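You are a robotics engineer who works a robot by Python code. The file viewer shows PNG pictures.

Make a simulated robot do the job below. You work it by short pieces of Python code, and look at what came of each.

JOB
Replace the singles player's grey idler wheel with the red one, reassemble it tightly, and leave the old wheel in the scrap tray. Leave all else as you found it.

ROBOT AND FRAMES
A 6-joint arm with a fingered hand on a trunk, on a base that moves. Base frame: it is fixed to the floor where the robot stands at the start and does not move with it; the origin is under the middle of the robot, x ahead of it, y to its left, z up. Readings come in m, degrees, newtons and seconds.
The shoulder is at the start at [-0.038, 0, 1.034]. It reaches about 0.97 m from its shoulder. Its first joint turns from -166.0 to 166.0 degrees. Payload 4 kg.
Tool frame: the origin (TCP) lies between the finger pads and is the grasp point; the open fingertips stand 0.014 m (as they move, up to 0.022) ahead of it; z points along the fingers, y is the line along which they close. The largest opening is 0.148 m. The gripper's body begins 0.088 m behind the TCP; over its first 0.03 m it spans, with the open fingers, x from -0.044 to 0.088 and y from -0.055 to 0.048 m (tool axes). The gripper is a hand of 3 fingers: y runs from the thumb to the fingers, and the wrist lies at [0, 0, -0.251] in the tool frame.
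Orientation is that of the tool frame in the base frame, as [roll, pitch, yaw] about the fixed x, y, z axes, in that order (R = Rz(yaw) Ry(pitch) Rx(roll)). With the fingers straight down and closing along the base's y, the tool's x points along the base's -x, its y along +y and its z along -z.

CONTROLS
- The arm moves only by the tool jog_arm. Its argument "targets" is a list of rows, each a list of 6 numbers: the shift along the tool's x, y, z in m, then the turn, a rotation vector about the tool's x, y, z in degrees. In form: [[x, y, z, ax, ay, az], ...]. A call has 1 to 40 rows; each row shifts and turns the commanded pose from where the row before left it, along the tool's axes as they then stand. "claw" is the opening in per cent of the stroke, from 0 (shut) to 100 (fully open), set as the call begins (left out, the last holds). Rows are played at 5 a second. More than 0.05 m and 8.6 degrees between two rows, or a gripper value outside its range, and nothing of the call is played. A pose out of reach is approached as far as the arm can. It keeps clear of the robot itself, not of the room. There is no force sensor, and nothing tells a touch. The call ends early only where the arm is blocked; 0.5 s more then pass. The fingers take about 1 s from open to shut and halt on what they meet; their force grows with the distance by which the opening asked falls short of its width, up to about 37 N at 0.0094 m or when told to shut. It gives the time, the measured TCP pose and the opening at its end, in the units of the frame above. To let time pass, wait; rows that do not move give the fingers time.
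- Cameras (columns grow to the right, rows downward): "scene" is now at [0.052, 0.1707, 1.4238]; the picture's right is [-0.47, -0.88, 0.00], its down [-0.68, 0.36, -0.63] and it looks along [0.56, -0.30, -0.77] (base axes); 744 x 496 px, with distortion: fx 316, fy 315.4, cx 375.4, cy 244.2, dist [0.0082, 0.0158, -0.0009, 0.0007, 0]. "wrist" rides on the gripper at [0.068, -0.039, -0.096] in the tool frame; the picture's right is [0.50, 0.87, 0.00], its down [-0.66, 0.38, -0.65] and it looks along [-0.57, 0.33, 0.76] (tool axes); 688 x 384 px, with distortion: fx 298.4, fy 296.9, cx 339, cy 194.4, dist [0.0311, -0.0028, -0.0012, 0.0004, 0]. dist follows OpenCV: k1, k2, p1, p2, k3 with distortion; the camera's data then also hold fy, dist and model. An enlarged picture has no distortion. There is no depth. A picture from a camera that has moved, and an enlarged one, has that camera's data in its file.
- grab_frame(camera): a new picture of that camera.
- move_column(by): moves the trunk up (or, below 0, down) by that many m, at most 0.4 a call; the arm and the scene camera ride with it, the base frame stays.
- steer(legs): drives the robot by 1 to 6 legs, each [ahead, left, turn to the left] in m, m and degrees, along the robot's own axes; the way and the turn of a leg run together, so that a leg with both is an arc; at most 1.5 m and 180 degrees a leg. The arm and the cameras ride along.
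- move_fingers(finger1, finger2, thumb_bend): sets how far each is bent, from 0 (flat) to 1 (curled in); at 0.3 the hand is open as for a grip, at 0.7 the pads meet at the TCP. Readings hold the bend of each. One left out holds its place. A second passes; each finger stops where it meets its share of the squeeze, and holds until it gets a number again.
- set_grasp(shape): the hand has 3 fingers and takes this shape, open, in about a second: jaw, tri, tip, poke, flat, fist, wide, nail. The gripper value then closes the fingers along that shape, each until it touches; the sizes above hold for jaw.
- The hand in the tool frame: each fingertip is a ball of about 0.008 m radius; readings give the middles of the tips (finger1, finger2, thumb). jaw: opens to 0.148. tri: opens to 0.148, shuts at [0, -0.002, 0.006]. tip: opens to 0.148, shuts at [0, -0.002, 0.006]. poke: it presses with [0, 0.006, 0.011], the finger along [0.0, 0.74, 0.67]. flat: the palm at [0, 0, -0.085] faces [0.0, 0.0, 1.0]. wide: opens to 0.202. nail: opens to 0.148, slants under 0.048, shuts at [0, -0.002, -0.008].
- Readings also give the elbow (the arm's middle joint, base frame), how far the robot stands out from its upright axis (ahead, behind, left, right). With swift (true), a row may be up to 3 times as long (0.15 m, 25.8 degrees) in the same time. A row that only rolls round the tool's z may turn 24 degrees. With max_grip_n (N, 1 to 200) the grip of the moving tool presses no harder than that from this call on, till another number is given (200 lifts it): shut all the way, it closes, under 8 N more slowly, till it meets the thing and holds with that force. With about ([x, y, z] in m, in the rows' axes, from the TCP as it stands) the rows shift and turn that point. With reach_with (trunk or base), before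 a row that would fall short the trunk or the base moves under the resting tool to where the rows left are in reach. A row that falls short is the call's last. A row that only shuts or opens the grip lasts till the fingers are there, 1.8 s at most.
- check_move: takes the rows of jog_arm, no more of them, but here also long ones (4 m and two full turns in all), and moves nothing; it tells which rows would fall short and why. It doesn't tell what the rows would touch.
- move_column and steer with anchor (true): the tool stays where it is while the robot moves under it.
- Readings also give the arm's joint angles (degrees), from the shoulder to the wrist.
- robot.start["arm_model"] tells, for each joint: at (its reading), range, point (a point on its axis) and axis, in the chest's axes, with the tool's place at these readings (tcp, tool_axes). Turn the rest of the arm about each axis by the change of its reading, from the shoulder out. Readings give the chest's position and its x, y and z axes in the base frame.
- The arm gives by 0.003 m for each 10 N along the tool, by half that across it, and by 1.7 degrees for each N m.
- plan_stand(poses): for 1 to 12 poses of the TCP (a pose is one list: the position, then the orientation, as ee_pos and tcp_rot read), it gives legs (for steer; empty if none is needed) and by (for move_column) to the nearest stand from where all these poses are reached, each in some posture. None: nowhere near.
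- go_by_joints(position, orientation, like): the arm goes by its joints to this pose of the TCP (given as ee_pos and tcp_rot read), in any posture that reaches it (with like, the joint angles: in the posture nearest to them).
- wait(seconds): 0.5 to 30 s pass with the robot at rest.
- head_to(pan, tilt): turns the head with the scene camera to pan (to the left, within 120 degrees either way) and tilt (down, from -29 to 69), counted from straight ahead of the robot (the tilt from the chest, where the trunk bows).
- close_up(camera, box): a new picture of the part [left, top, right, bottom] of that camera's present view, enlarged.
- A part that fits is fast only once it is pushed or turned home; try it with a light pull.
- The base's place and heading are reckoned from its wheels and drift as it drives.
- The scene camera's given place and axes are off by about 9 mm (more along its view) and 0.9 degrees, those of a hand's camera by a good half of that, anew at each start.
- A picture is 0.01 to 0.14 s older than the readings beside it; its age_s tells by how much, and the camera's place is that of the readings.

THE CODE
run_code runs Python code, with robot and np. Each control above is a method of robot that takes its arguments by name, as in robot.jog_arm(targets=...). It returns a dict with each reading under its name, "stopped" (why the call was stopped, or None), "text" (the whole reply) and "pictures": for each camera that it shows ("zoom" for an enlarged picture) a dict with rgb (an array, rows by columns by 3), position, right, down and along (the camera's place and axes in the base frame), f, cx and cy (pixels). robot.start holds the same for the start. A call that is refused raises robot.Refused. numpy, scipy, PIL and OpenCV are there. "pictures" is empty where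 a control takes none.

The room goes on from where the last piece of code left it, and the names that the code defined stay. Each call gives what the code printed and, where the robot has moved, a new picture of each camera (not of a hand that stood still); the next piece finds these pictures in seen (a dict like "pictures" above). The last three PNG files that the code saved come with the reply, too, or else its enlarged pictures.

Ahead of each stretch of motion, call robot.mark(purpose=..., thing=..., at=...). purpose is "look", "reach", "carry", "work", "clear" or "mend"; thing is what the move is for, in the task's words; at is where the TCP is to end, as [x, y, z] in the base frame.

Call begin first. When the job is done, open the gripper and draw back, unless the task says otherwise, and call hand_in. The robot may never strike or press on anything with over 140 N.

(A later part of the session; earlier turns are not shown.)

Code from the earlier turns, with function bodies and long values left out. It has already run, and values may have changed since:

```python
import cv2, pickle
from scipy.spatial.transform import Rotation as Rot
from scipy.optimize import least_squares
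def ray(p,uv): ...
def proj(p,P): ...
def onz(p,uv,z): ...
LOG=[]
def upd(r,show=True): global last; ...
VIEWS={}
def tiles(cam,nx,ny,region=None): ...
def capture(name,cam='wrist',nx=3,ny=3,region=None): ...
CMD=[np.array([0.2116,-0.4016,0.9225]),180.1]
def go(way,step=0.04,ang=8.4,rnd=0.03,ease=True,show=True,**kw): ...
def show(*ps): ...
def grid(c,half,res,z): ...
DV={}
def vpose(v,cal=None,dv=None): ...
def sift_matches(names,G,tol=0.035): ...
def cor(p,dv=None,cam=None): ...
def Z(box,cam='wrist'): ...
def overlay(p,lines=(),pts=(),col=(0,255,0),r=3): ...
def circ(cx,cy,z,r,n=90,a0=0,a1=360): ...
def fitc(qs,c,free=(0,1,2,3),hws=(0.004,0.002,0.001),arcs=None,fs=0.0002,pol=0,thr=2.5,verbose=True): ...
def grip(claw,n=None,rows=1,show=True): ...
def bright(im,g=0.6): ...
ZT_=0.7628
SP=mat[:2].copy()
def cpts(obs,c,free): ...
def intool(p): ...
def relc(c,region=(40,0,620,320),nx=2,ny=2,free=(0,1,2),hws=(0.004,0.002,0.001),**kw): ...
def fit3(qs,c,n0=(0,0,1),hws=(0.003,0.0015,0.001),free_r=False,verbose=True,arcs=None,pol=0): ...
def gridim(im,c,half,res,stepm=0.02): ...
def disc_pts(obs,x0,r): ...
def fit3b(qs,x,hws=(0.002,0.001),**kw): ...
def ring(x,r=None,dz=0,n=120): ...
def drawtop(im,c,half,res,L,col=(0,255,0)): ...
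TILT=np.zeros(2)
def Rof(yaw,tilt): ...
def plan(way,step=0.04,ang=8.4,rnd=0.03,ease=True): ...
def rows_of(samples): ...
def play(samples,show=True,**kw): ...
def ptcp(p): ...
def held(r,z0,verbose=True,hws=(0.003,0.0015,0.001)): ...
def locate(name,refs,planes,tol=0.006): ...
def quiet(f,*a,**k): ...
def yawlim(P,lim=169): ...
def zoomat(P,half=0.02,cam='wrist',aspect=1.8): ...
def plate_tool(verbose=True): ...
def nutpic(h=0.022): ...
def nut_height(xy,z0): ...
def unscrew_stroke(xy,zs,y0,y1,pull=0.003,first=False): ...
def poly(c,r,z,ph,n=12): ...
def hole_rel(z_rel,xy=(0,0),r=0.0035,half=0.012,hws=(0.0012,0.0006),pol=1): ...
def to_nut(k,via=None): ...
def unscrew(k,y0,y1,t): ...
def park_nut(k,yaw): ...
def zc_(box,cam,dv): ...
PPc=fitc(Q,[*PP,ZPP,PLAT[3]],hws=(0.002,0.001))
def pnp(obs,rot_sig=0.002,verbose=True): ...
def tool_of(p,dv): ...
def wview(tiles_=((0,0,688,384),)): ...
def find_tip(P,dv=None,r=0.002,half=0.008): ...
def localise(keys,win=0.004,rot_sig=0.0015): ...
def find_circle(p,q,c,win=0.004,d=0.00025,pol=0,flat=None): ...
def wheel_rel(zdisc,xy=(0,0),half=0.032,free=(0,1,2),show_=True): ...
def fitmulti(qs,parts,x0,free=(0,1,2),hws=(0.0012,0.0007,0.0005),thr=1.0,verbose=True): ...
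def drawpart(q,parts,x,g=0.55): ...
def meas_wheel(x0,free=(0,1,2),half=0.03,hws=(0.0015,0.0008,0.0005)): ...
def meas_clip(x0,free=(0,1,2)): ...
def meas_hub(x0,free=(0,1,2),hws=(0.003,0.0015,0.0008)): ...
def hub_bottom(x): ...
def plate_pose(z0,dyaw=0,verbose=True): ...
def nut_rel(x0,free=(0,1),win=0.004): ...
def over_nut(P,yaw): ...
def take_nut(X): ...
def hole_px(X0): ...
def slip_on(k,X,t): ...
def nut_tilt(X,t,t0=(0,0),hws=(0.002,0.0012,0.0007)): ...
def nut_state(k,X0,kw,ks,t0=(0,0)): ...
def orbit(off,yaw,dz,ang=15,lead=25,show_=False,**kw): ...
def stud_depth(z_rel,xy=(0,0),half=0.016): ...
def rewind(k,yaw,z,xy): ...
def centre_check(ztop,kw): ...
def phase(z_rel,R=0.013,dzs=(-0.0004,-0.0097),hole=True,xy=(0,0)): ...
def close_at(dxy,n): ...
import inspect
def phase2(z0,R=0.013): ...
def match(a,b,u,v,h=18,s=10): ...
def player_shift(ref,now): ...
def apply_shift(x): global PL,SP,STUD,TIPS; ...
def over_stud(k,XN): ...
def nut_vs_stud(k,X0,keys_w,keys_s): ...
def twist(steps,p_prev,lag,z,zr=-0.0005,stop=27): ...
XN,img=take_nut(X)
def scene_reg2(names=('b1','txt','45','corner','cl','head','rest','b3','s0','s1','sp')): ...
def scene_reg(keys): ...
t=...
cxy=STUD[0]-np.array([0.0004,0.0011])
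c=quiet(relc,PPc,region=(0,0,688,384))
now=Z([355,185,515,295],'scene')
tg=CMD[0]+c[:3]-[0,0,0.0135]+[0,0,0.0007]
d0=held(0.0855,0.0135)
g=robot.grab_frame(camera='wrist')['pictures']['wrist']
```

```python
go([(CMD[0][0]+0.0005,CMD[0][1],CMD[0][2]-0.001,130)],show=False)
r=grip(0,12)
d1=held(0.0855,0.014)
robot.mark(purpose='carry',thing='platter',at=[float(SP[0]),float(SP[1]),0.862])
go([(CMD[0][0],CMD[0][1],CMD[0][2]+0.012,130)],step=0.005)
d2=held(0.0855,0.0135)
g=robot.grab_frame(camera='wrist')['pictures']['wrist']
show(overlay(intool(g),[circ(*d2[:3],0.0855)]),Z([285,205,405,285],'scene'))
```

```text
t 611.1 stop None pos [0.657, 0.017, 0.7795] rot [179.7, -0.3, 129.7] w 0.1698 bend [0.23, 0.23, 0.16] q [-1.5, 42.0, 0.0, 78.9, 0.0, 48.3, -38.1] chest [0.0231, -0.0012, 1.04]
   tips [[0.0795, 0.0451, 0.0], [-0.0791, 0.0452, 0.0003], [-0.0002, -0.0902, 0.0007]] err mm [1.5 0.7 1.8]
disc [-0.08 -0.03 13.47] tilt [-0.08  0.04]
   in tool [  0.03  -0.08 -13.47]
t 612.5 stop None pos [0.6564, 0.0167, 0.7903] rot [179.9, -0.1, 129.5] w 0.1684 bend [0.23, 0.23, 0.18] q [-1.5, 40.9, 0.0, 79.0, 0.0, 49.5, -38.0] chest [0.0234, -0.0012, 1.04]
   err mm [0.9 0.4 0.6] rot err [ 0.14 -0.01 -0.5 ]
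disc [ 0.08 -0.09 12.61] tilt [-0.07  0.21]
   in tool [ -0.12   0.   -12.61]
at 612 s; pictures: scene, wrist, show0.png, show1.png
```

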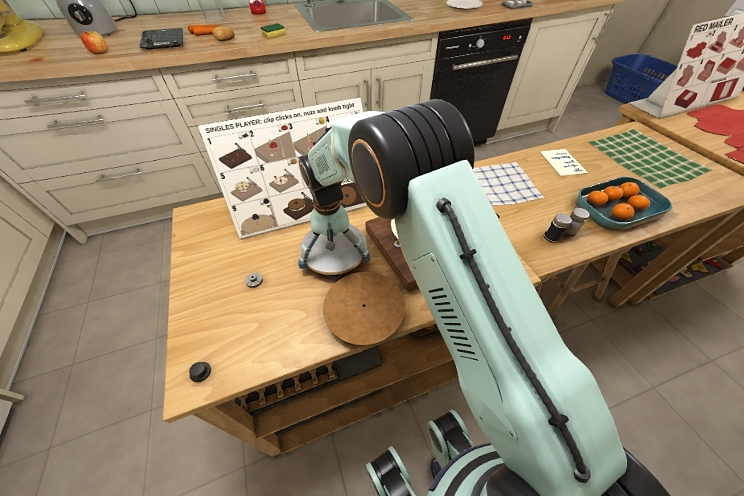

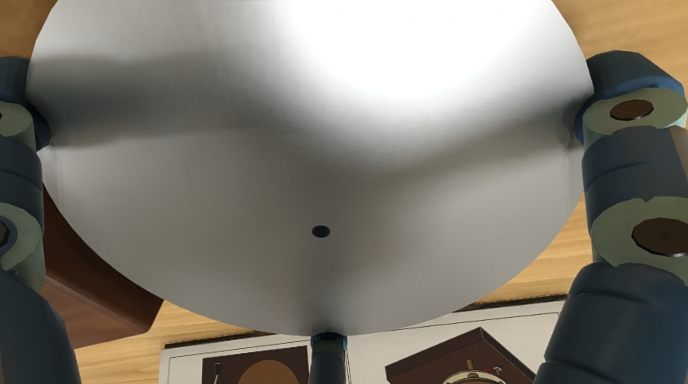

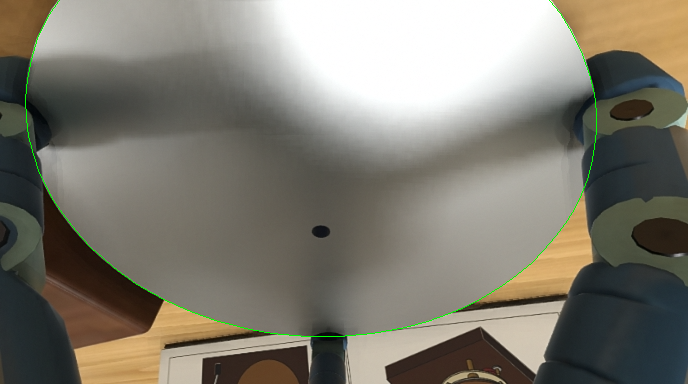

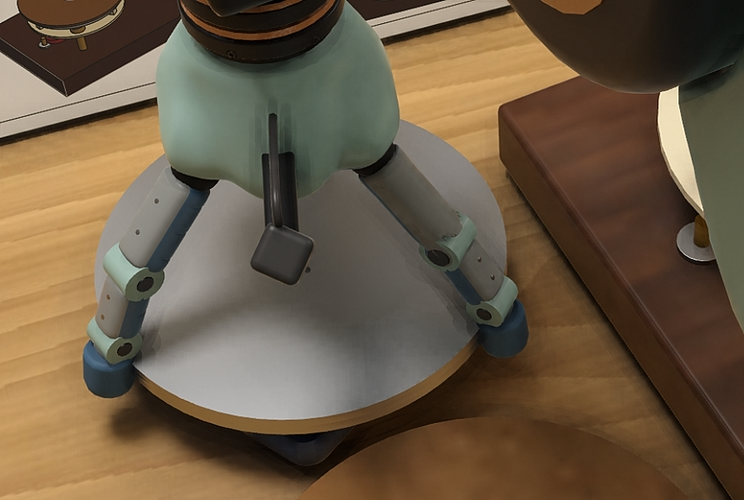

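```python
print({k:(v['cam'],np.round(v['full']['position'],3)) for k,v in VIEWS.items()}); print(list(DV.keys()))
import os; fs=sorted(os.listdir('.')); print(len(fs),fs[:10],fs[-30:])
show(img)
```

```text
{'w1': ('wrist', array([ 0.145, -0.442,  1.019])), 's1': ('scene', array([0.143, 0.171, 1.424])), 'w2': ('wrist', array([ 0.38 , -0.21 ,  1.096])), 'w3': ('wrist', array([ 0.59 , -0.161,  1.096])), 'w4': ('wrist', array([ 0.61 , -0.259,  1.045])), 'w5': ('wrist', array([ 0.659, -0.202,  0.998])), 's2': ('scene', array([0.143, 0.17 , 1.424])), 'w6': ('wrist', array([ 0.569, -0.286,  0.998])), 'w7': ('wrist', array([ 0.567, -0.284,  1.049])), 'w8': ('wrist', array([0.438, 0.345, 0.894])), 'w9': ('wrist', array([ 0.511, -0.168,  1.031])), 'w10': ('wrist', array([0.404, 0.061, 0.982])), 's3': ('scene', array([0.142, 0.171, 1.424])), 'w11': ('wrist', array([ 0.508, -0.181,  0.99 ])), 's4': ('scene', array([0.143, 0.17 , 1.424])), 'w12': ('wrist', array([ 0.585, -0.091,  1.041])), 's5': ('scene', array([0.143, 0.171, 1.424])), 'wred': ('wrist', array([0.61 , 0.093, 0.904])), 'w13': ('wrist', array([ 0.502, -0.193,  1.031])), 's6': ('scene', array([0.143, 0.171, 1.424])), 'wplate': ('wrist', array([ 0.503, -0.194,  0.934])), 'w14': ('wrist', array([ 0.546, -0.117,  1.021])), 's7': ('scene', array([0.142, 0.17 , 1.424])), 'wh': ('wrist', array([0.537, 0.262, 0.924])), 'wclip': ('wrist', array([ 0.512, -0.117,  0.971])), 'wo': ('wrist', array([0.596, 0.223, 0.892])), 's8': ('scene', array([0.143, 0.171, 1.424]))}
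['w1', 'w2', 'w3', 'w4', 's1', 'w5', 'w6', 'w7', 'w8', 'w12', 's5', 'w13', 's6', 's7', 'w14', 'wh', 'wo']
25 ['.link', '.mark', '.new', '.shown', 'c1.png', 'c2.png', 'c3.png', 'c4.png', 'c5.png', 'c6.png'] ['.link', '.mark', '.new', '.shown', 'c1.png', 'c2.png', 'c3.png', 'c4.png', 'c5.png', 'c6.png', 'card.png', 'f.png', 'fw.png', 'legs.png', 'now.json', 'p1.png', 'pics', 'player.png', 'printed.txt', 'show0.png', 'show1.png', 'show2.png', 'trays.png', 'w1.png', 'w2.png']
at 612 s; pictures: show0.png
```

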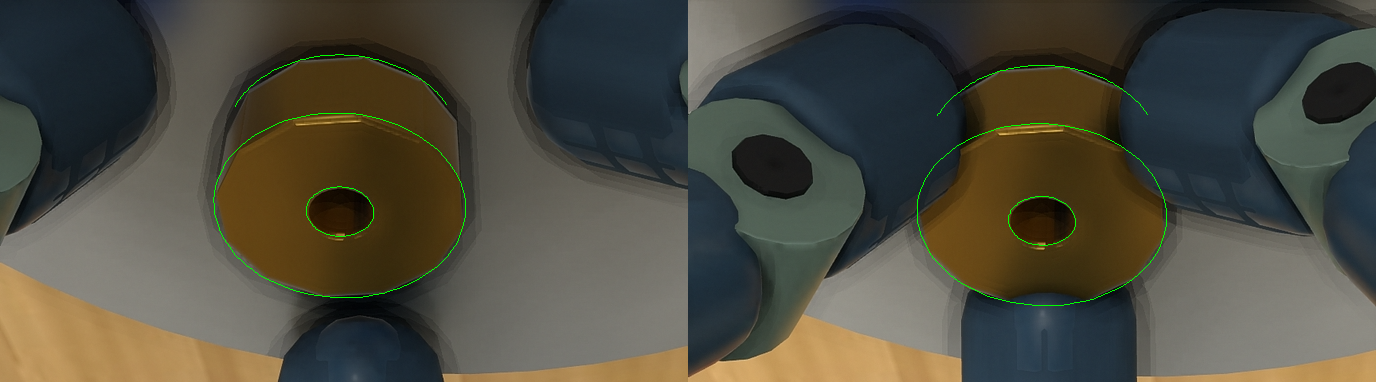

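```python
xy=SP-np.array([0.0005,0.0010])
go([(CMD[0][0],CMD[0][1],0.85,130),(CMD[0][0]-0.008,CMD[0][1]-0.02,0.915,130),(xy[0],xy[1],0.915,130),(xy[0],xy[1],0.897,130)],step=0.03,rnd=0.02)
d=held(0.0855,0.012)
capture('wp1'); sp1=Z([355,170,515,280],'scene')
g=VIEWS['wp1']['full']
show(overlay(intool(g),[circ(*d[:3],0.0855)]),sp1,VIEWS['w11']['full'])
```

```text
t 615.7 stop None pos [0.5794, -0.2039, 0.8982] rot [-179.8, -0.1, 129.5] w 0.1683 bend [0.23, 0.23, 0.18] q [22.5, 27.3, 0.0, 86.8, 4.7, 56.4, -64.3] chest [0.0235, -0.0013, 1.04]
   err mm [1.2 3.6 1.2] rot err [-0.05  0.22 -0.5 ]
disc [ 0.2  -0.1  12.04] tilt [-0.26  0.38]
   in tool [ -0.2    0.09 -12.04]
at 616 s; pictures: scene, wrist, show0.png, show1.png, show2.png
```

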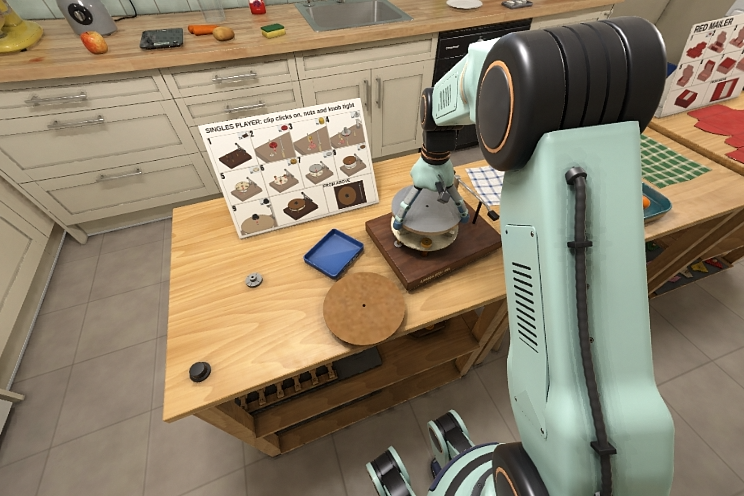

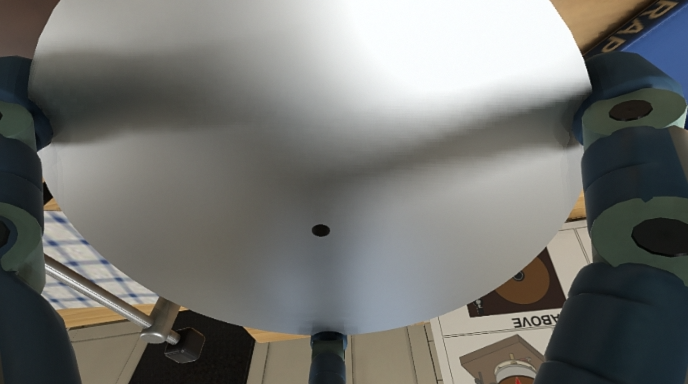

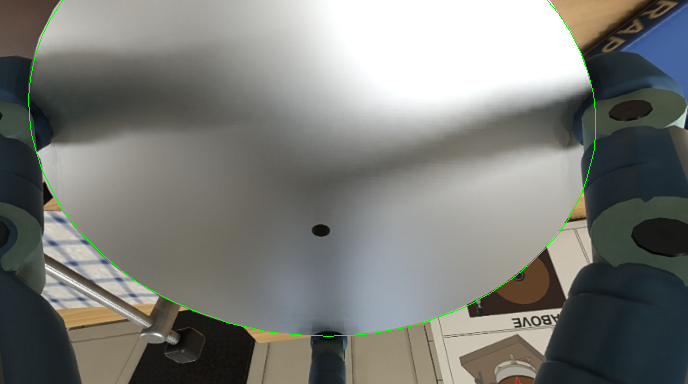

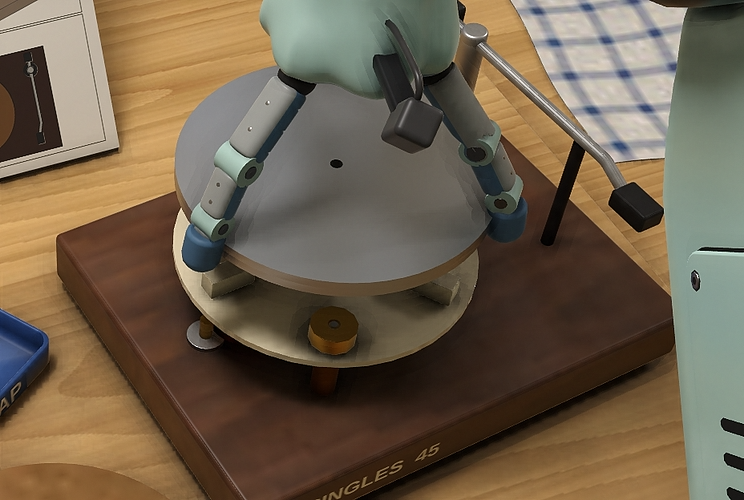

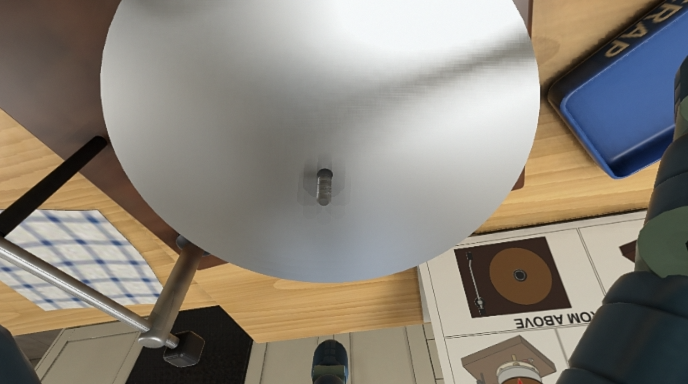

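```python
def disc_scene(z_top,r,rh=0.0035):
    dvs=quiet(scene_reg2); P=np.r_[SP,z_top]
    ps=zoomat(P,0.02,'scene'); qs=cor(ps,dvs,'scene'); us,im,_=find_circle(ps,qs,np.r_[P,rh],0.006,d=0.0005,pol=1)
    H=onz(qs,us,z_top); o,dr=ray(qs,us)
    qs2=[cor(p,dvs,'scene') for p in tiles('scene',2,2,(380,172,476,256))]
    c=fitc(qs2,np.r_[H,r],free=(0,1,2),hws=(0.0015,0.001,0.0006))
    print('hole at z',z_top,'err',np.round((H[:2]-SP)*1000,2),'per mm z',np.round(dr[:2]/dr[2],2),'| rim',np.round((c[:2]-SP)*1000,2),round(c[2]*1000,1),'hole at rim z',np.round((onz(qs,us,c[2])[:2]-SP)*1000,2))
    pz=Z([375,170,485,260],'scene'); return H,c,np.hstack([im,cv2.resize(overlay(cor(pz,dvs,'scene'),[circ(*c)]),(330,220))]),(o,dr)
H,c,im,rs=disc_scene(0.8982+0.012,0.08556)
# wrist: register w11 on the (then seated) platter and spindle, then match the background
v0=VIEWS['w11']; v1=VIEWS['wp1']
c11=fitc([cor(p,cam='wrist') for p in v0['tiles']],np.r_[0.5795,-0.2069,0.8752,0.08556],free=(0,1,2),hws=(0.004,0.002,0.001)); print(c11, v0['r']['ee_pos'],v0['cmd'])
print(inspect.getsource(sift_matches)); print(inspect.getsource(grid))
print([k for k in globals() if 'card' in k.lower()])
show(im)
```

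```text
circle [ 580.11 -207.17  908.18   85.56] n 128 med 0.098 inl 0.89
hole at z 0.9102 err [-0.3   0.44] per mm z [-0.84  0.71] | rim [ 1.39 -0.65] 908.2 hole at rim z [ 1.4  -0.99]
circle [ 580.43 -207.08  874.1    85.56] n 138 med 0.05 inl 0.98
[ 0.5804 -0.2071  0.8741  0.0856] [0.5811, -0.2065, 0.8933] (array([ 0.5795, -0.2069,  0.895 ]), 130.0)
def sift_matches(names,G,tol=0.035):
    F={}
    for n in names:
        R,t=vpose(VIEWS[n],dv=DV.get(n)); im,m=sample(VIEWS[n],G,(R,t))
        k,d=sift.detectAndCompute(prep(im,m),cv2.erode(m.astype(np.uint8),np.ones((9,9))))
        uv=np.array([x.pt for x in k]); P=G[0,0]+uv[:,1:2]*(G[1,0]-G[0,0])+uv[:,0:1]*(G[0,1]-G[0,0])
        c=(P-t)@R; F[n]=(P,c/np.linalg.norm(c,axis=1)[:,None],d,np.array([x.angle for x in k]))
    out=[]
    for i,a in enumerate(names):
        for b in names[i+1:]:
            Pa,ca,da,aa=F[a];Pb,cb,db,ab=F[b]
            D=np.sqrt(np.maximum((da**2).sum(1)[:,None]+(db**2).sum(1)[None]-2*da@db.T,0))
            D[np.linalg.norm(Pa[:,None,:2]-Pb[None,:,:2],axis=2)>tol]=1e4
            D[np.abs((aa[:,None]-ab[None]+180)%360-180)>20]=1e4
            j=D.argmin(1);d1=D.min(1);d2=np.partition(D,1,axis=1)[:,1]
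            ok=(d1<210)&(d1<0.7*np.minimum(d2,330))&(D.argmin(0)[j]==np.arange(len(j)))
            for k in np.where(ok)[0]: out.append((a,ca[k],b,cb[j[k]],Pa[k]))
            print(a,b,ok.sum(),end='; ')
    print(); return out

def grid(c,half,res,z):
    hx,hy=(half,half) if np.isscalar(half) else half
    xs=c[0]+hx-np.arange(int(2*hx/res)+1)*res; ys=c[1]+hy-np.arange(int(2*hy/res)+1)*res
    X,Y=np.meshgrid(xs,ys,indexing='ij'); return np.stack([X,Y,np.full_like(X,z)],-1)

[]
at 616 s; pictures: show0.png
```

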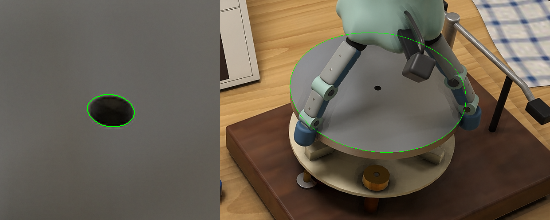

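```python
dv11=np.r_[np.array([0.5795,-0.2069,0.8752])-c11[:3],0,0,0]
q11=cor(v0['full'],dv11,'wrist'); print('tool then',tool_of(v0['full'],dv11))
A_=onz(q11,np.array([432.,330.]),ZT_); B_=onz(q11,np.array([420.,265.]),ZT_); C_=onz(q11,np.array([640.,212.]),ZT_); print(A_,B_,C_)
def depth_pt(q,uv,full_uv):
    u,v=full_uv; o,dr=ray(q,uv)
    if u>425 and v>235:   # card
        e=(C_-B_)/np.linalg.norm(C_-B_); h=np.cross(e,[0,0,1]); h*=np.sign(h[0]); up=np.array([0,0,1])*np.cos(0.45)+h*np.sin(0.45); n=np.cross(e,up)
        return o+dr*((B_-o)@n)/(dr@n),'card'
    if u<160 and 205<v<300 and abs((v-245)-(u-5)*0.62)>16: return o+dr*(ZT_-o[2])/dr[2],'cloth'
    if 140<u<205 and 320<v<368: return o+dr*(-0.354-o[1])/dr[1]+np.array([-0.00165,-0.0001,0]),'arm'
    if 215<u<425 and v>343 and not 295<u<360: return o+dr*1.4,'far'
    if 60<u<130 and v>338: return o+dr*1.4,'far'
    return None,None
def wrist_rel(v1,v0=v0,dv0=dv11,dp=depth_pt):
    obs=[];tags=[];vis=v1['full']['rgb'].copy()
    for a,b in zip(v0['tiles'],v1['tiles']):
        qa=cor(a,dv0,'wrist'); qb=cor(b,cam='wrist')
        ga=cv2.cvtColor(a['rgb'],cv2.COLOR_RGB2GRAY); gb=cv2.cvtColor(b['rgb'],cv2.COLOR_RGB2GRAY)
        pts=cv2.goodFeaturesToTrack(ga,150,0.01,14,blockSize=9)
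        for u,v in pts[:,0]:
            u=int(u);v=int(v); o,dr=ray(qa,np.array([u,v],float)); fuv=proj(cor(v0['full'],dv0,'wrist'),o+dr*0.3)[0]
            P,tag=dp(qa,np.array([u,v],float),fuv)
            if P is None: continue
            g_=proj(qb,P)[0]; u2,v2=int(round(g_[0])),int(round(g_[1])); h=13;s=14
            if min(u,v)<h or u>ga.shape[1]-h-1 or v>ga.shape[0]-h-1 or min(u2,v2)<h+s or u2>gb.shape[1]-h-s-1 or v2>gb.shape[0]-h-s-1: continue
            R=cv2.matchTemplate(gb[v2-h-s:v2+h+s+1,u2-h-s:u2+h+s+1].astype(np.float32),ga[v-h:v+h+1,u-h:u+h+1].astype(np.float32),cv2.TM_CCOEFF_NORMED); j,i=np.unravel_index(R.argmax(),R.shape)
            if R.max()<0.9 or i in(0,2*s) or j in(0,2*s): continue
            if (2*R[j,i]-R[j,i-1]-R[j,i+1])<0.012 or (2*R[j,i]-R[j-1,i]-R[j+1,i])<0.012: continue
            sub=lambda m,c,p:0.5*(m-p)/(m-2*c+p)
            uv=np.array([u2+i-s+sub(R[j,i-1],R[j,i],R[j,i+1]),v2+j-s+sub(R[j-1,i],R[j,i],R[j+1,i])]); obs.append((b,uv,P)); tags.append(tag)
            cv2.circle(vis,tuple(int(x) for x in proj(cor(v1['full'],cam='wrist'),P)[0]),2,(0,255,0),-1)
    R0,t0=vpose(v1); cb=[]
    for b,uv,P in obs: cb.append(R0.T@ray(cor(b,cam='wrist'),uv)[1])
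    cb=np.array(cb); cb/=np.linalg.norm(cb,axis=1)[:,None]; Ps=np.array([o[2] for o in obs])
    def f(x):
        R,t=vpose(v1,dv=x); c=(Ps-t)@R; c/=np.linalg.norm(c,axis=1)[:,None]; return np.r_[(c-cb).ravel()/0.0006,x[3:]/0.003,x[:3]/0.003]
    s=least_squares(f,np.zeros(6),loss='cauchy',x_scale=1e-3); res=np.linalg.norm(s.fun[:-6].reshape(-1,3),axis=1)
    print('dv',np.round(s.x*1000,2),{k:(tags.count(k),round(float(np.median(res[np.array(tags)==k])),2)) for k in set(tags)},'sd',np.round(np.sqrt(np.diag(np.linalg.inv(s.jac.T@s.jac)))*1000,2))
    return s.x,vis
dv1,vis=wrist_rel(v1); t=tool_of(v1['full'],dv1); 
top=t+Rot.from_rotvec(dv1[3:]).apply(d[:3]); print('tool',t*1000,'platter top',top*1000,'err',(top[:2]-SP)*1000)
print('scene hole at that z',(rs[0]+rs[1]*(top[2]-rs[0][2])/rs[1][2])[:2]*1000-SP*1000)
show(vis)
```

```text
tool then [ 0.5807 -0.2076  0.8951]
[ 1.0056 -0.2009  0.7628] [ 0.8266 -0.1866  0.7628] [0.8131 0.0336 0.7628]
Traceback (most recent call last):
  File "code159", line 40, in <module>
    dv1,vis=wrist_rel(v1); t=tool_of(v1['full'],dv1);
            ~~~~~~~~~^^^^
  File "code159", line 34, in wrist_rel
    cb=np.array(cb); cb/=np.linalg.norm(cb,axis=1)[:,None]; Ps=np.array([o[2] for o in obs])
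                         ~~~~~~~~~~~~~~^^^^^^^^^^^
numpy.exceptions.AxisError: axis 1 is out of bounds for array of dimension 1
at 616 s; pictures: none, as the robot has not moved
```

```python
print([p['box'] for p in v0['tiles']]); print([p['box'] for p in v1['tiles']]); print(v0['tiles'][0]['rgb'].shape)
show(v1['tiles'][6],v1['tiles'][8])
```

```text
[[0, 0, 344, 192], [344, 0, 688, 192], [0, 192, 344, 384], [344, 192, 688, 384]]
[[0, 0, 229, 128], [229, 0, 458, 128], [458, 0, 688, 128], [0, 128, 229, 256], [229, 128, 458, 256], [458, 128, 688, 256], [0, 256, 229, 384], [229, 256, 458, 384], [458, 256, 688, 384]]
(382, 688, 3)
at 616 s; pictures: show0.png, show1.png
```

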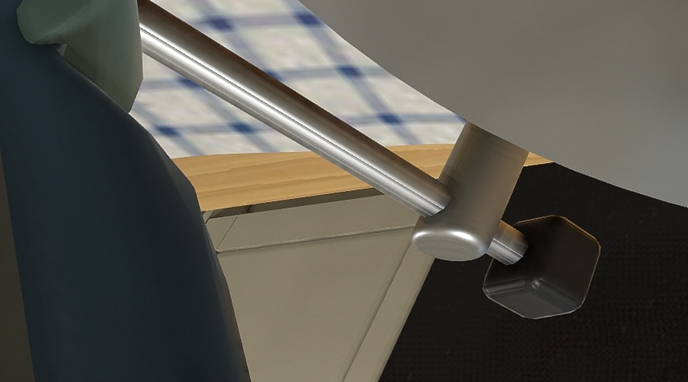

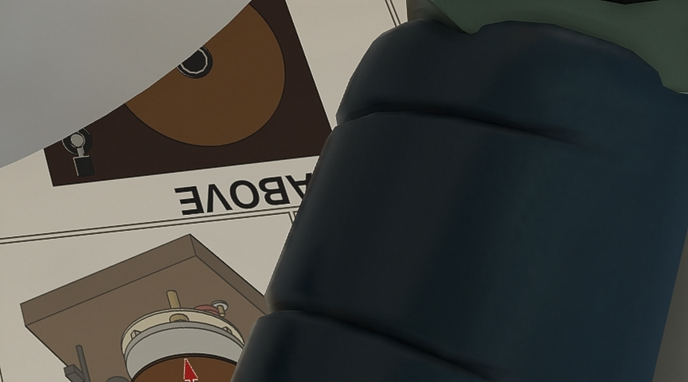

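```python
v1=capture('wp1',nx=2,ny=2)
dv1,vis=wrist_rel(v1); t=tool_of(v1['full'],dv1); 
top=t+Rot.from_rotvec(dv1[3:]).apply(d[:3]); print('tool',t*1000,'platter top',top*1000,'err',(top[:2]-SP)*1000)
print('scene hole at that z',(rs[0]+rs[1]*(top[2]-rs[0][2])/rs[1][2])[:2]*1000-SP*1000)
show(vis)
```

```text
dv [ 0.06  0.4  -0.4  -0.17  1.   -1.44] {'arm': (13, 0.77), 'cloth': (6, 0.71), 'far': (1, 4.66), 'card': (15, 0.36)} sd [0.13 0.22 0.22 0.61 0.73 0.46]
tool [ 578.0534 -204.5658  899.014 ] platter top [ 578.2617 -204.661   911.0503] err [-0.4564  1.8587]
scene hole at that z [-1.0111  1.0427]
at 616 s; pictures: show0.png
```

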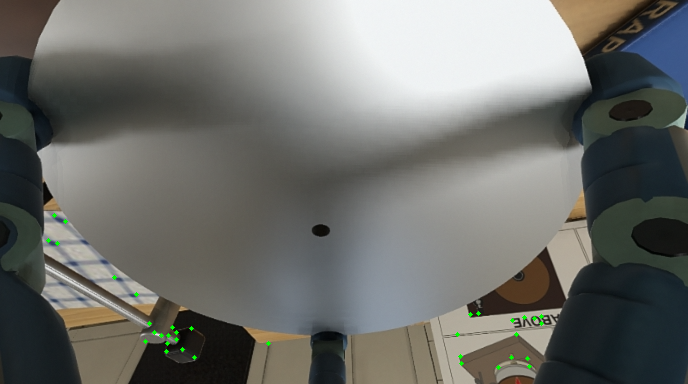

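```python
def disc_state(name,r,z0,thick):
    d=quiet(held,r,z0); v=capture(name,nx=2,ny=2); dv,vis=quiet(wrist_rel,v); t=tool_of(v['full'],dv); top=t+Rot.from_rotvec(dv[3:]).apply(d[:3])
    H,c,im,rs=quiet(disc_scene,top[2],r)
    print('in hand',np.round(d[:3]*1000,2),'tilt',np.round(np.degrees(d[3:5]),2),'tool-cmd',np.round((t-CMD[0])*1000,2),'top z',round(top[2]*1000,1),'bottom',round((top[2]-thick)*1000,1),'| err wrist',np.round((top[:2]-SP)*1000,2),'scene',np.round((H[:2]-SP)*1000,2),'rim',np.round((c[:2]-SP)*1000,2),round(c[2]*1000,1))
    return d,top,H,im,vis
go([(CMD[0][0]+0.0006,CMD[0][1]-0.0012,CMD[0][2]-0.006,130)],step=0.004)
d,top,H,im,vis=disc_state('wp2',0.08556,0.012,0.010); show(im,vis)
```

```text
t 616.5 stop None pos [0.5784, -0.2066, 0.8904] rot [-179.8, -0.1, 129.5] w 0.1683 bend [0.23, 0.23, 0.18] q [22.6, 27.9, 0.0, 86.8, 4.8, 55.7, -64.4] chest [0.0235, -0.0014, 1.04]
   err mm [-0.4  2.1 -0.6] rot err [-0.05  0.22 -0.5 ]
in hand [ 0.25 -0.11 11.97] tilt [-0.28  0.36] tool-cmd [-0.12  1.61  1.81] top z 904.8 bottom 894.8 | err wrist [ 0.24 -0.68] scene [-0.14 -1.15] rim [ 2.09 -2.63] 902.1
at 617 s; pictures: scene, wrist, show0.png, show1.png
```

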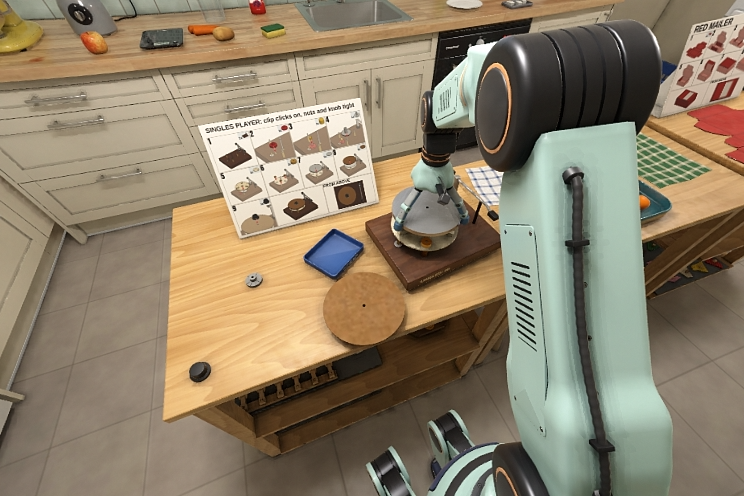

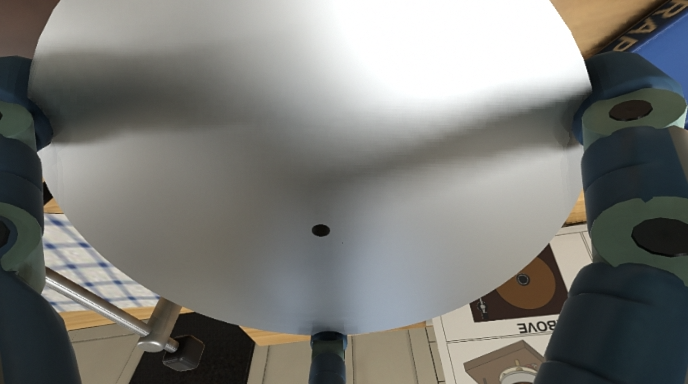

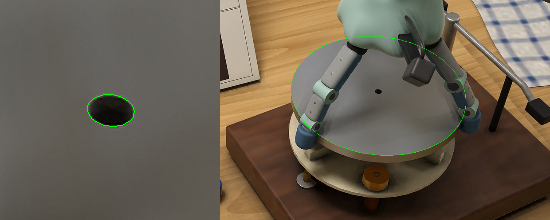

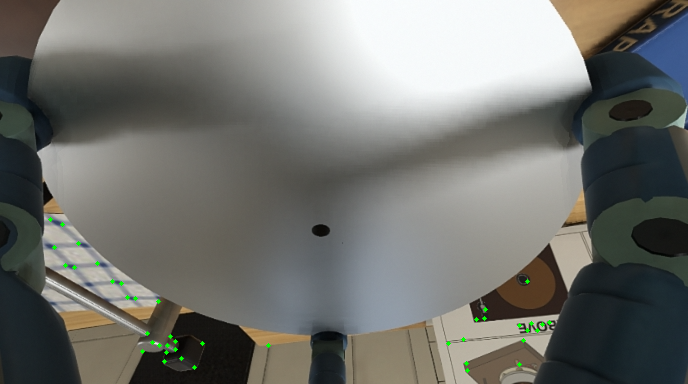

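```python
go([(CMD[0][0],CMD[0][1]+0.0005,CMD[0][2]-0.0055,130)],step=0.003)
d,top,H,im,vis=disc_state('wp3',0.08556,0.012,0.010); show(im,zoomat(CMD[0]+[0,0,0.012],0.012))
```

```text
t 617.2 stop None pos [0.5793, -0.2061, 0.8862] rot [-179.8, -0.1, 129.5] w 0.1684 bend [0.23, 0.23, 0.18] q [22.5, 28.4, 0.0, 86.9, 4.8, 55.2, -64.5] chest [0.0235, -0.0013, 1.04]
   err mm [0.5 2.1 0.7] rot err [-0.05  0.22 -0.5 ]
in hand [ 0.19 -0.08 11.93] tilt [-0.32  0.36] tool-cmd [0.09 1.57 2.23] top z 899.7 bottom 889.7 | err wrist [ 0.4  -0.18] scene [ 0.35 -1.16] rim [ 2.49 -2.53] 897.1
at 617 s; pictures: scene, wrist, show0.png, show1.png
```

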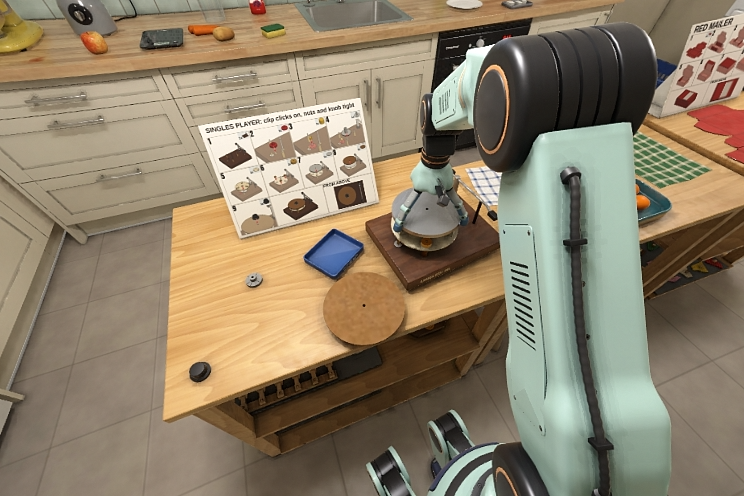

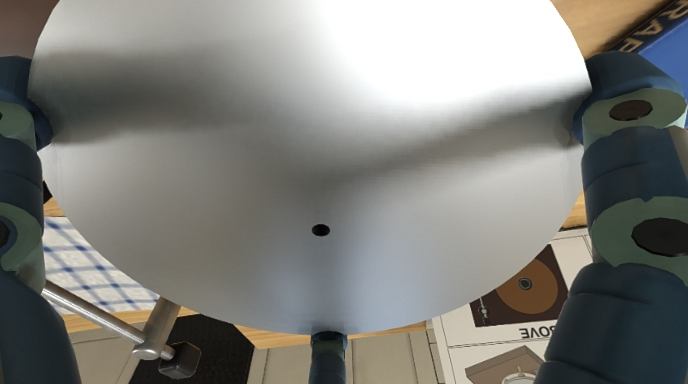

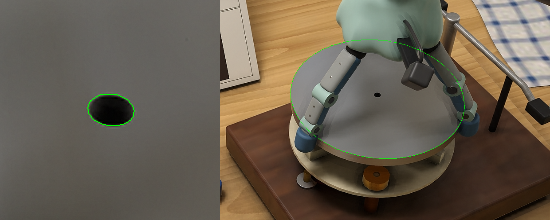

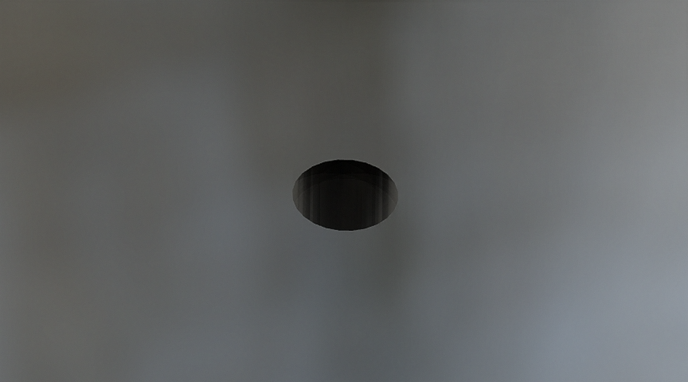

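```python
go([(CMD[0][0],CMD[0][1],CMD[0][2]-0.010,130)],step=0.004)
d=held(0.08556,0.012); pz=zoomat(CMD[0]+[0,0,0.012],0.015)
if d[2]<0.0128:
    zt=0.8752-d[2]-0.0018-0.0003
    go([(CMD[0][0],CMD[0][1],zt,130)],step=0.005)
    d=held(0.08556,0.012); t,dv,im=localise(['sp'],rot_sig=0.001); print('top z',(t[2]+d[2])*1000)
show(pz,zoomat(CMD[0]+[0,0,0.015],0.025),Z([375,180,485,260],'scene'))
```

```text
t 618.2 stop None pos [0.5791, -0.2062, 0.8751] rot [-179.8, 0.0, 129.5] w 0.1683 bend [0.23, 0.23, 0.18] q [22.4, 29.1, 0.0, 87.4, 4.8, 53.9, -64.5] chest [0.0234, -0.0013, 1.04]
   err mm [ 0.3  2.  -0.4] rot err [-0.13  0.15 -0.5 ]
disc [ 0.15 -0.08 11.58] tilt [-0.32  0.61]
   in tool [ -0.16   0.07 -11.58]
t 619.4 stop None pos [0.5804, -0.2055, 0.8715] rot [-180.0, 0.2, 129.7] w 0.1704 bend [0.23, 0.23, 0.19] q [22.4, 29.4, 0.0, 87.6, 5.0, 53.1, -64.6] chest [0.023, 0.0011, 1.0396]
   err mm [ 1.6  2.7 10. ] rot err [-0.15 -0.13 -0.3 ]
disc [ 0.4  -0.04 14.32] tilt [-1.12  1.1 ]
   in tool [ -0.29   0.28 -14.32]
pnp [-4.48  0.57 -6.11  0.03  0.08 -0.01] res [-0. -0.]
tool [ 574.93 -206.09  867.87] - cmd [-3.89  2.13  6.35]
top z 882.1951556903095
at 619 s; pictures: scene, wrist, show0.png, show1.png, show2.png
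```

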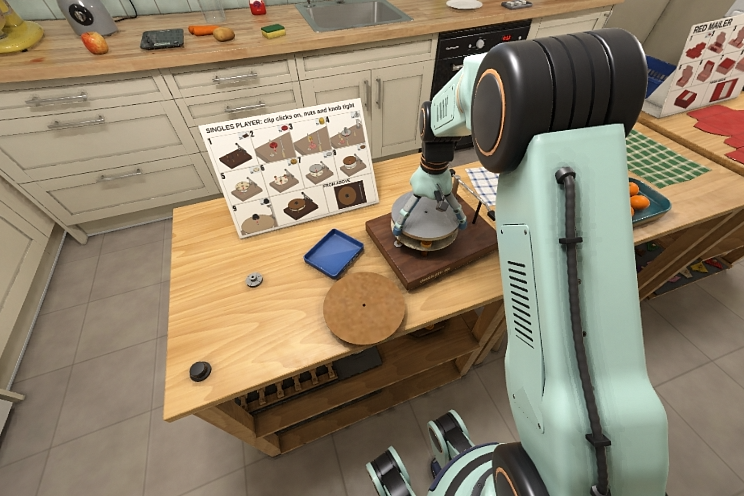

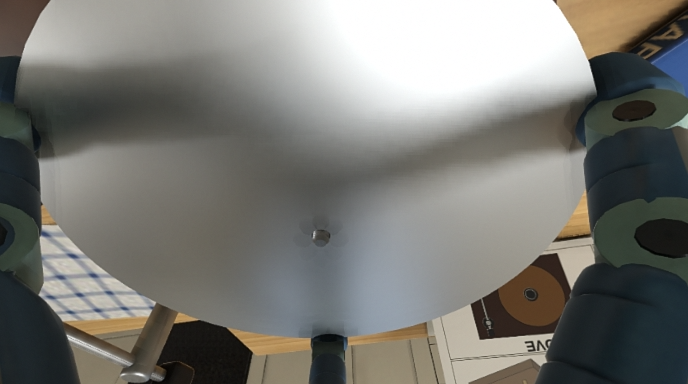

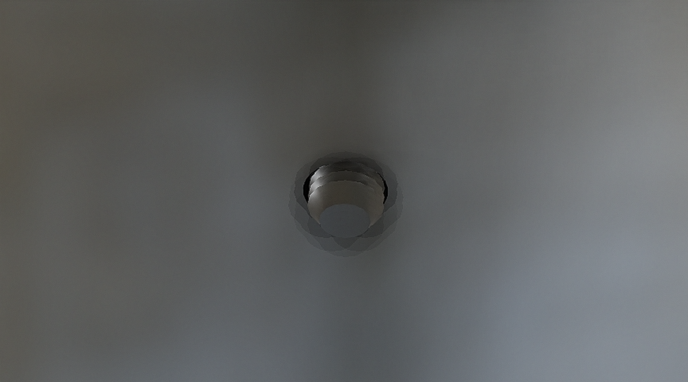

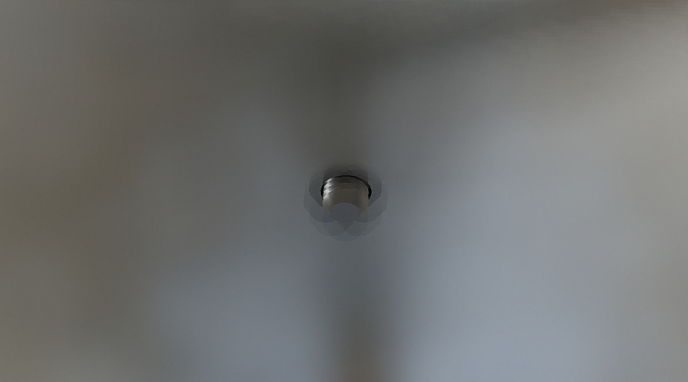

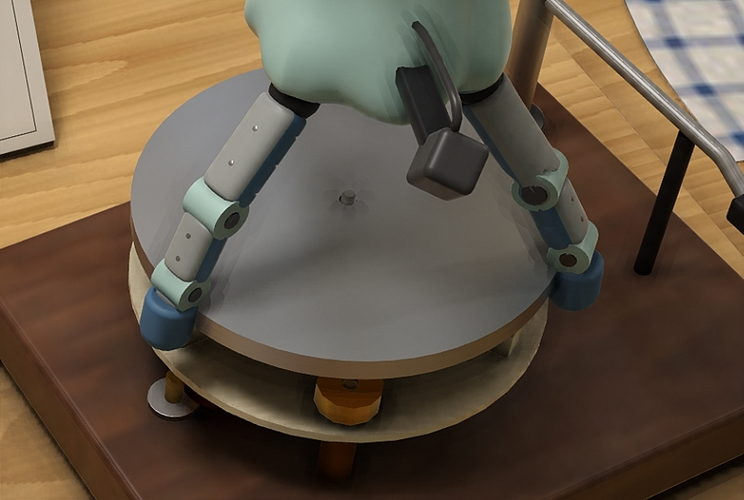

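```python
def holepic(zr,h=0.009):
    g=robot.grab_frame(camera='wrist')['pictures']['wrist']; q=intool(g); u,v=proj(q,np.array([0,0,zr]))[0]
    return Z([u-46,v-24,u+46,v+27])
pa=holepic(0.0143); sa=zoomat([*SP,0.888],0.02,'scene')
robot.mark(purpose='mend',thing='platter',at=[float(CMD[0][0]),float(CMD[0][1]),0.875])
go([(CMD[0][0],CMD[0][1],0.8745,130)],step=0.006)
d=held(0.08556,0.013); pb=holepic(d[2]); sb=zoomat([*SP,0.888],0.02,'scene')
d,top,H,im,vis=disc_state('wp4',0.08556,d[2],0.010)
show(np.hstack([bright(pa['rgb'],0.5),bright(pb['rgb'],0.5)]),np.hstack([bright(sa['rgb'],0.6),bright(sb['rgb'],0.6)]),vis)
```

```text
t 620.5 stop None pos [0.5802, -0.2054, 0.8759] rot [-179.8, 0.0, 129.6] w 0.1694 bend [0.23, 0.23, 0.19] q [22.5, 29.2, 0.0, 87.5, 4.9, 53.8, -64.5] chest [0.0234, -0.0015, 1.0399]
   err mm [1.4 2.8 1.4] rot err [-0.13  0.15 -0.4 ]
disc [ 3.13  1.87 12.11] tilt [-2.46  2.41]
   in tool [ -0.58   3.6  -12.11]
in hand [ 0.28  0.01 12.97] tilt [-1.56  2.01] tool-cmd [-0.5   1.78  0.  ] top z 887.5 bottom 877.5 | err wrist [-0.1   0.19] scene [ 1.67 -0.11] rim [1.8  0.72] 889.3
at 621 s; pictures: scene, wrist, show0.png, show1.png, show2.png
```

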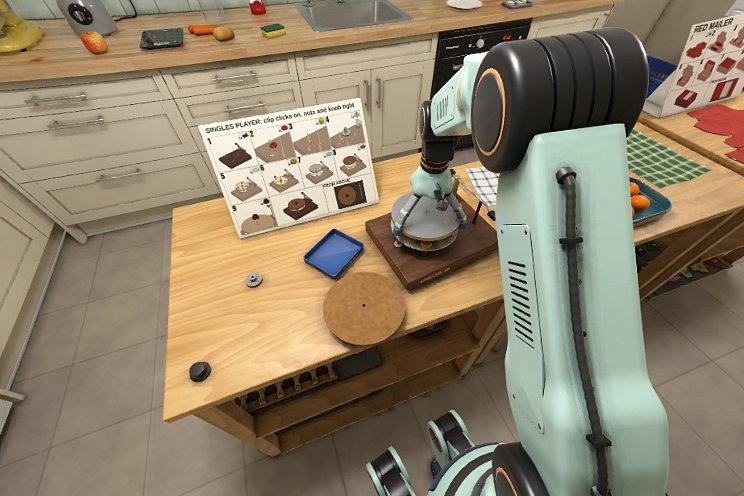

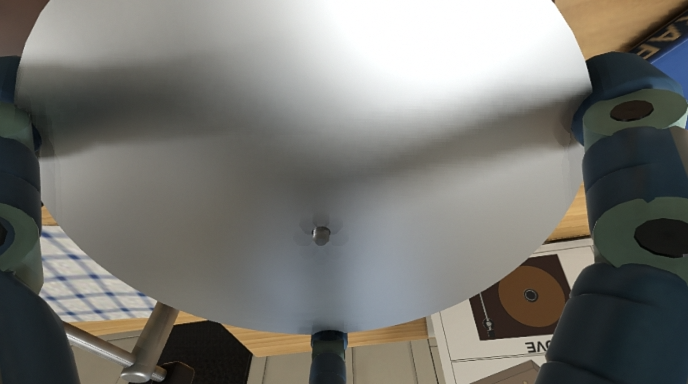

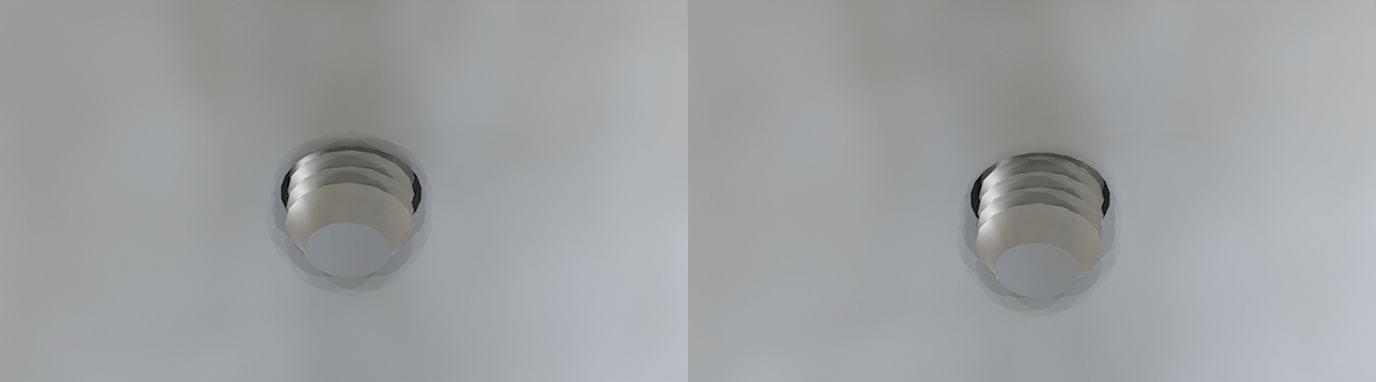

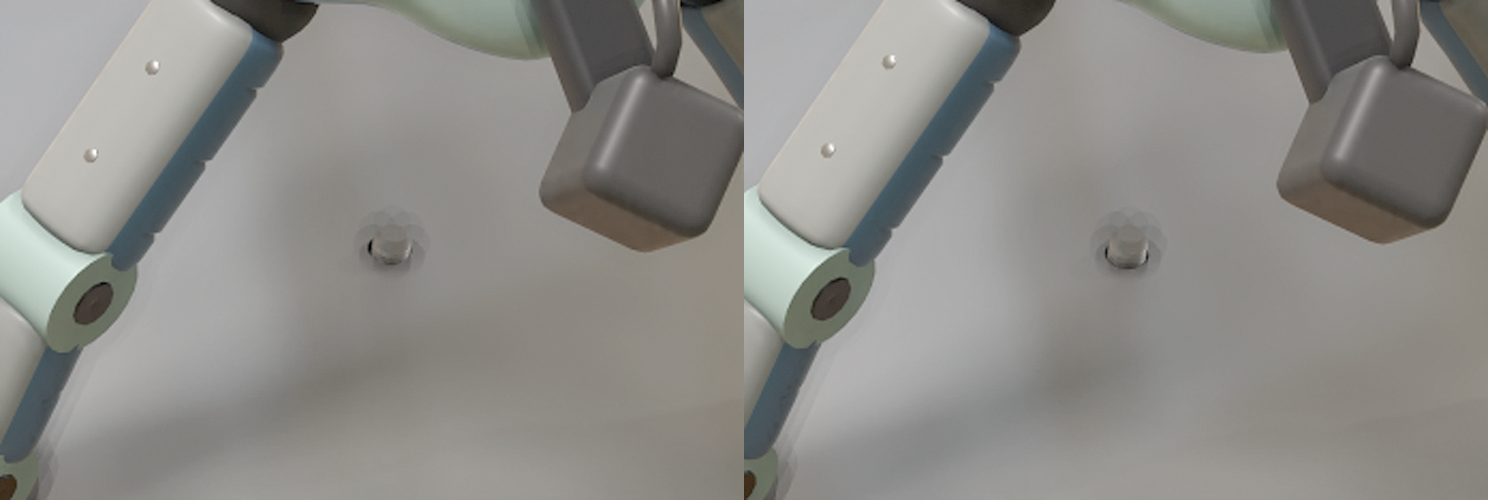

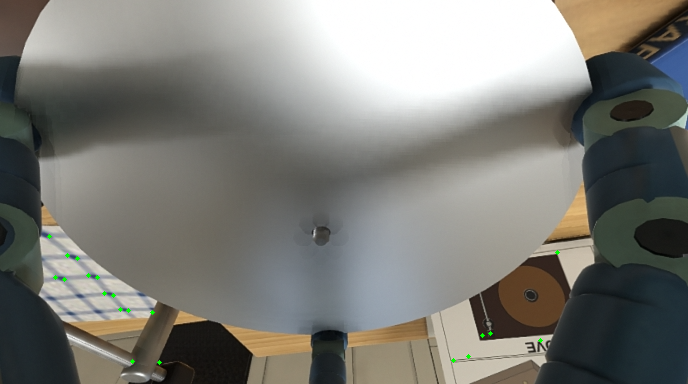

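```python
robot.mark(purpose='carry',thing='platter',at=[float(CMD[0][0]),float(CMD[0][1]),0.861])
go([(CMD[0][0],CMD[0][1],CMD[0][2]-0.001,130,1.3,-1.7),(CMD[0][0],CMD[0][1],CMD[0][2]-0.0035,130,1.3,-1.7)],step=0.002,rnd=0.0005)
R_=Rof(CMD[1],TILT); d=fit3b([intool(p) for p in tiles('wrist',2,2)],np.r_[0,0,0.013,0,0,0.08556],hws=(0.003,0.0015,0.001))
pc=holepic(d[2]); g=robot.grab_frame(camera='wrist')['pictures']['wrist']
show(np.hstack([bright(pb['rgb'],0.5),bright(pc['rgb'],0.5)]),overlay(intool(g),[circ(*d[:3],0.0855)]),Z([375,180,485,260],'scene'))
```

```text
t 621.4 stop None pos [0.5793, -0.2065, 0.8721] rot [178.0, 0.0, 129.7] w 0.1693 bend [0.23, 0.23, 0.19] q [23.3, 28.8, 0.0, 88.9, 7.6, 51.7, -67.1] chest [0.0235, -0.0016, 1.0399]
   err mm [0.5 1.7 1.1] rot err [-0.01  0.17 -0.3 ]
disc [-0.18 -0.07 12.77] tilt [-0.25  0.3 ]
at 621 s; pictures: scene, wrist, show0.png, show1.png, show2.png
```

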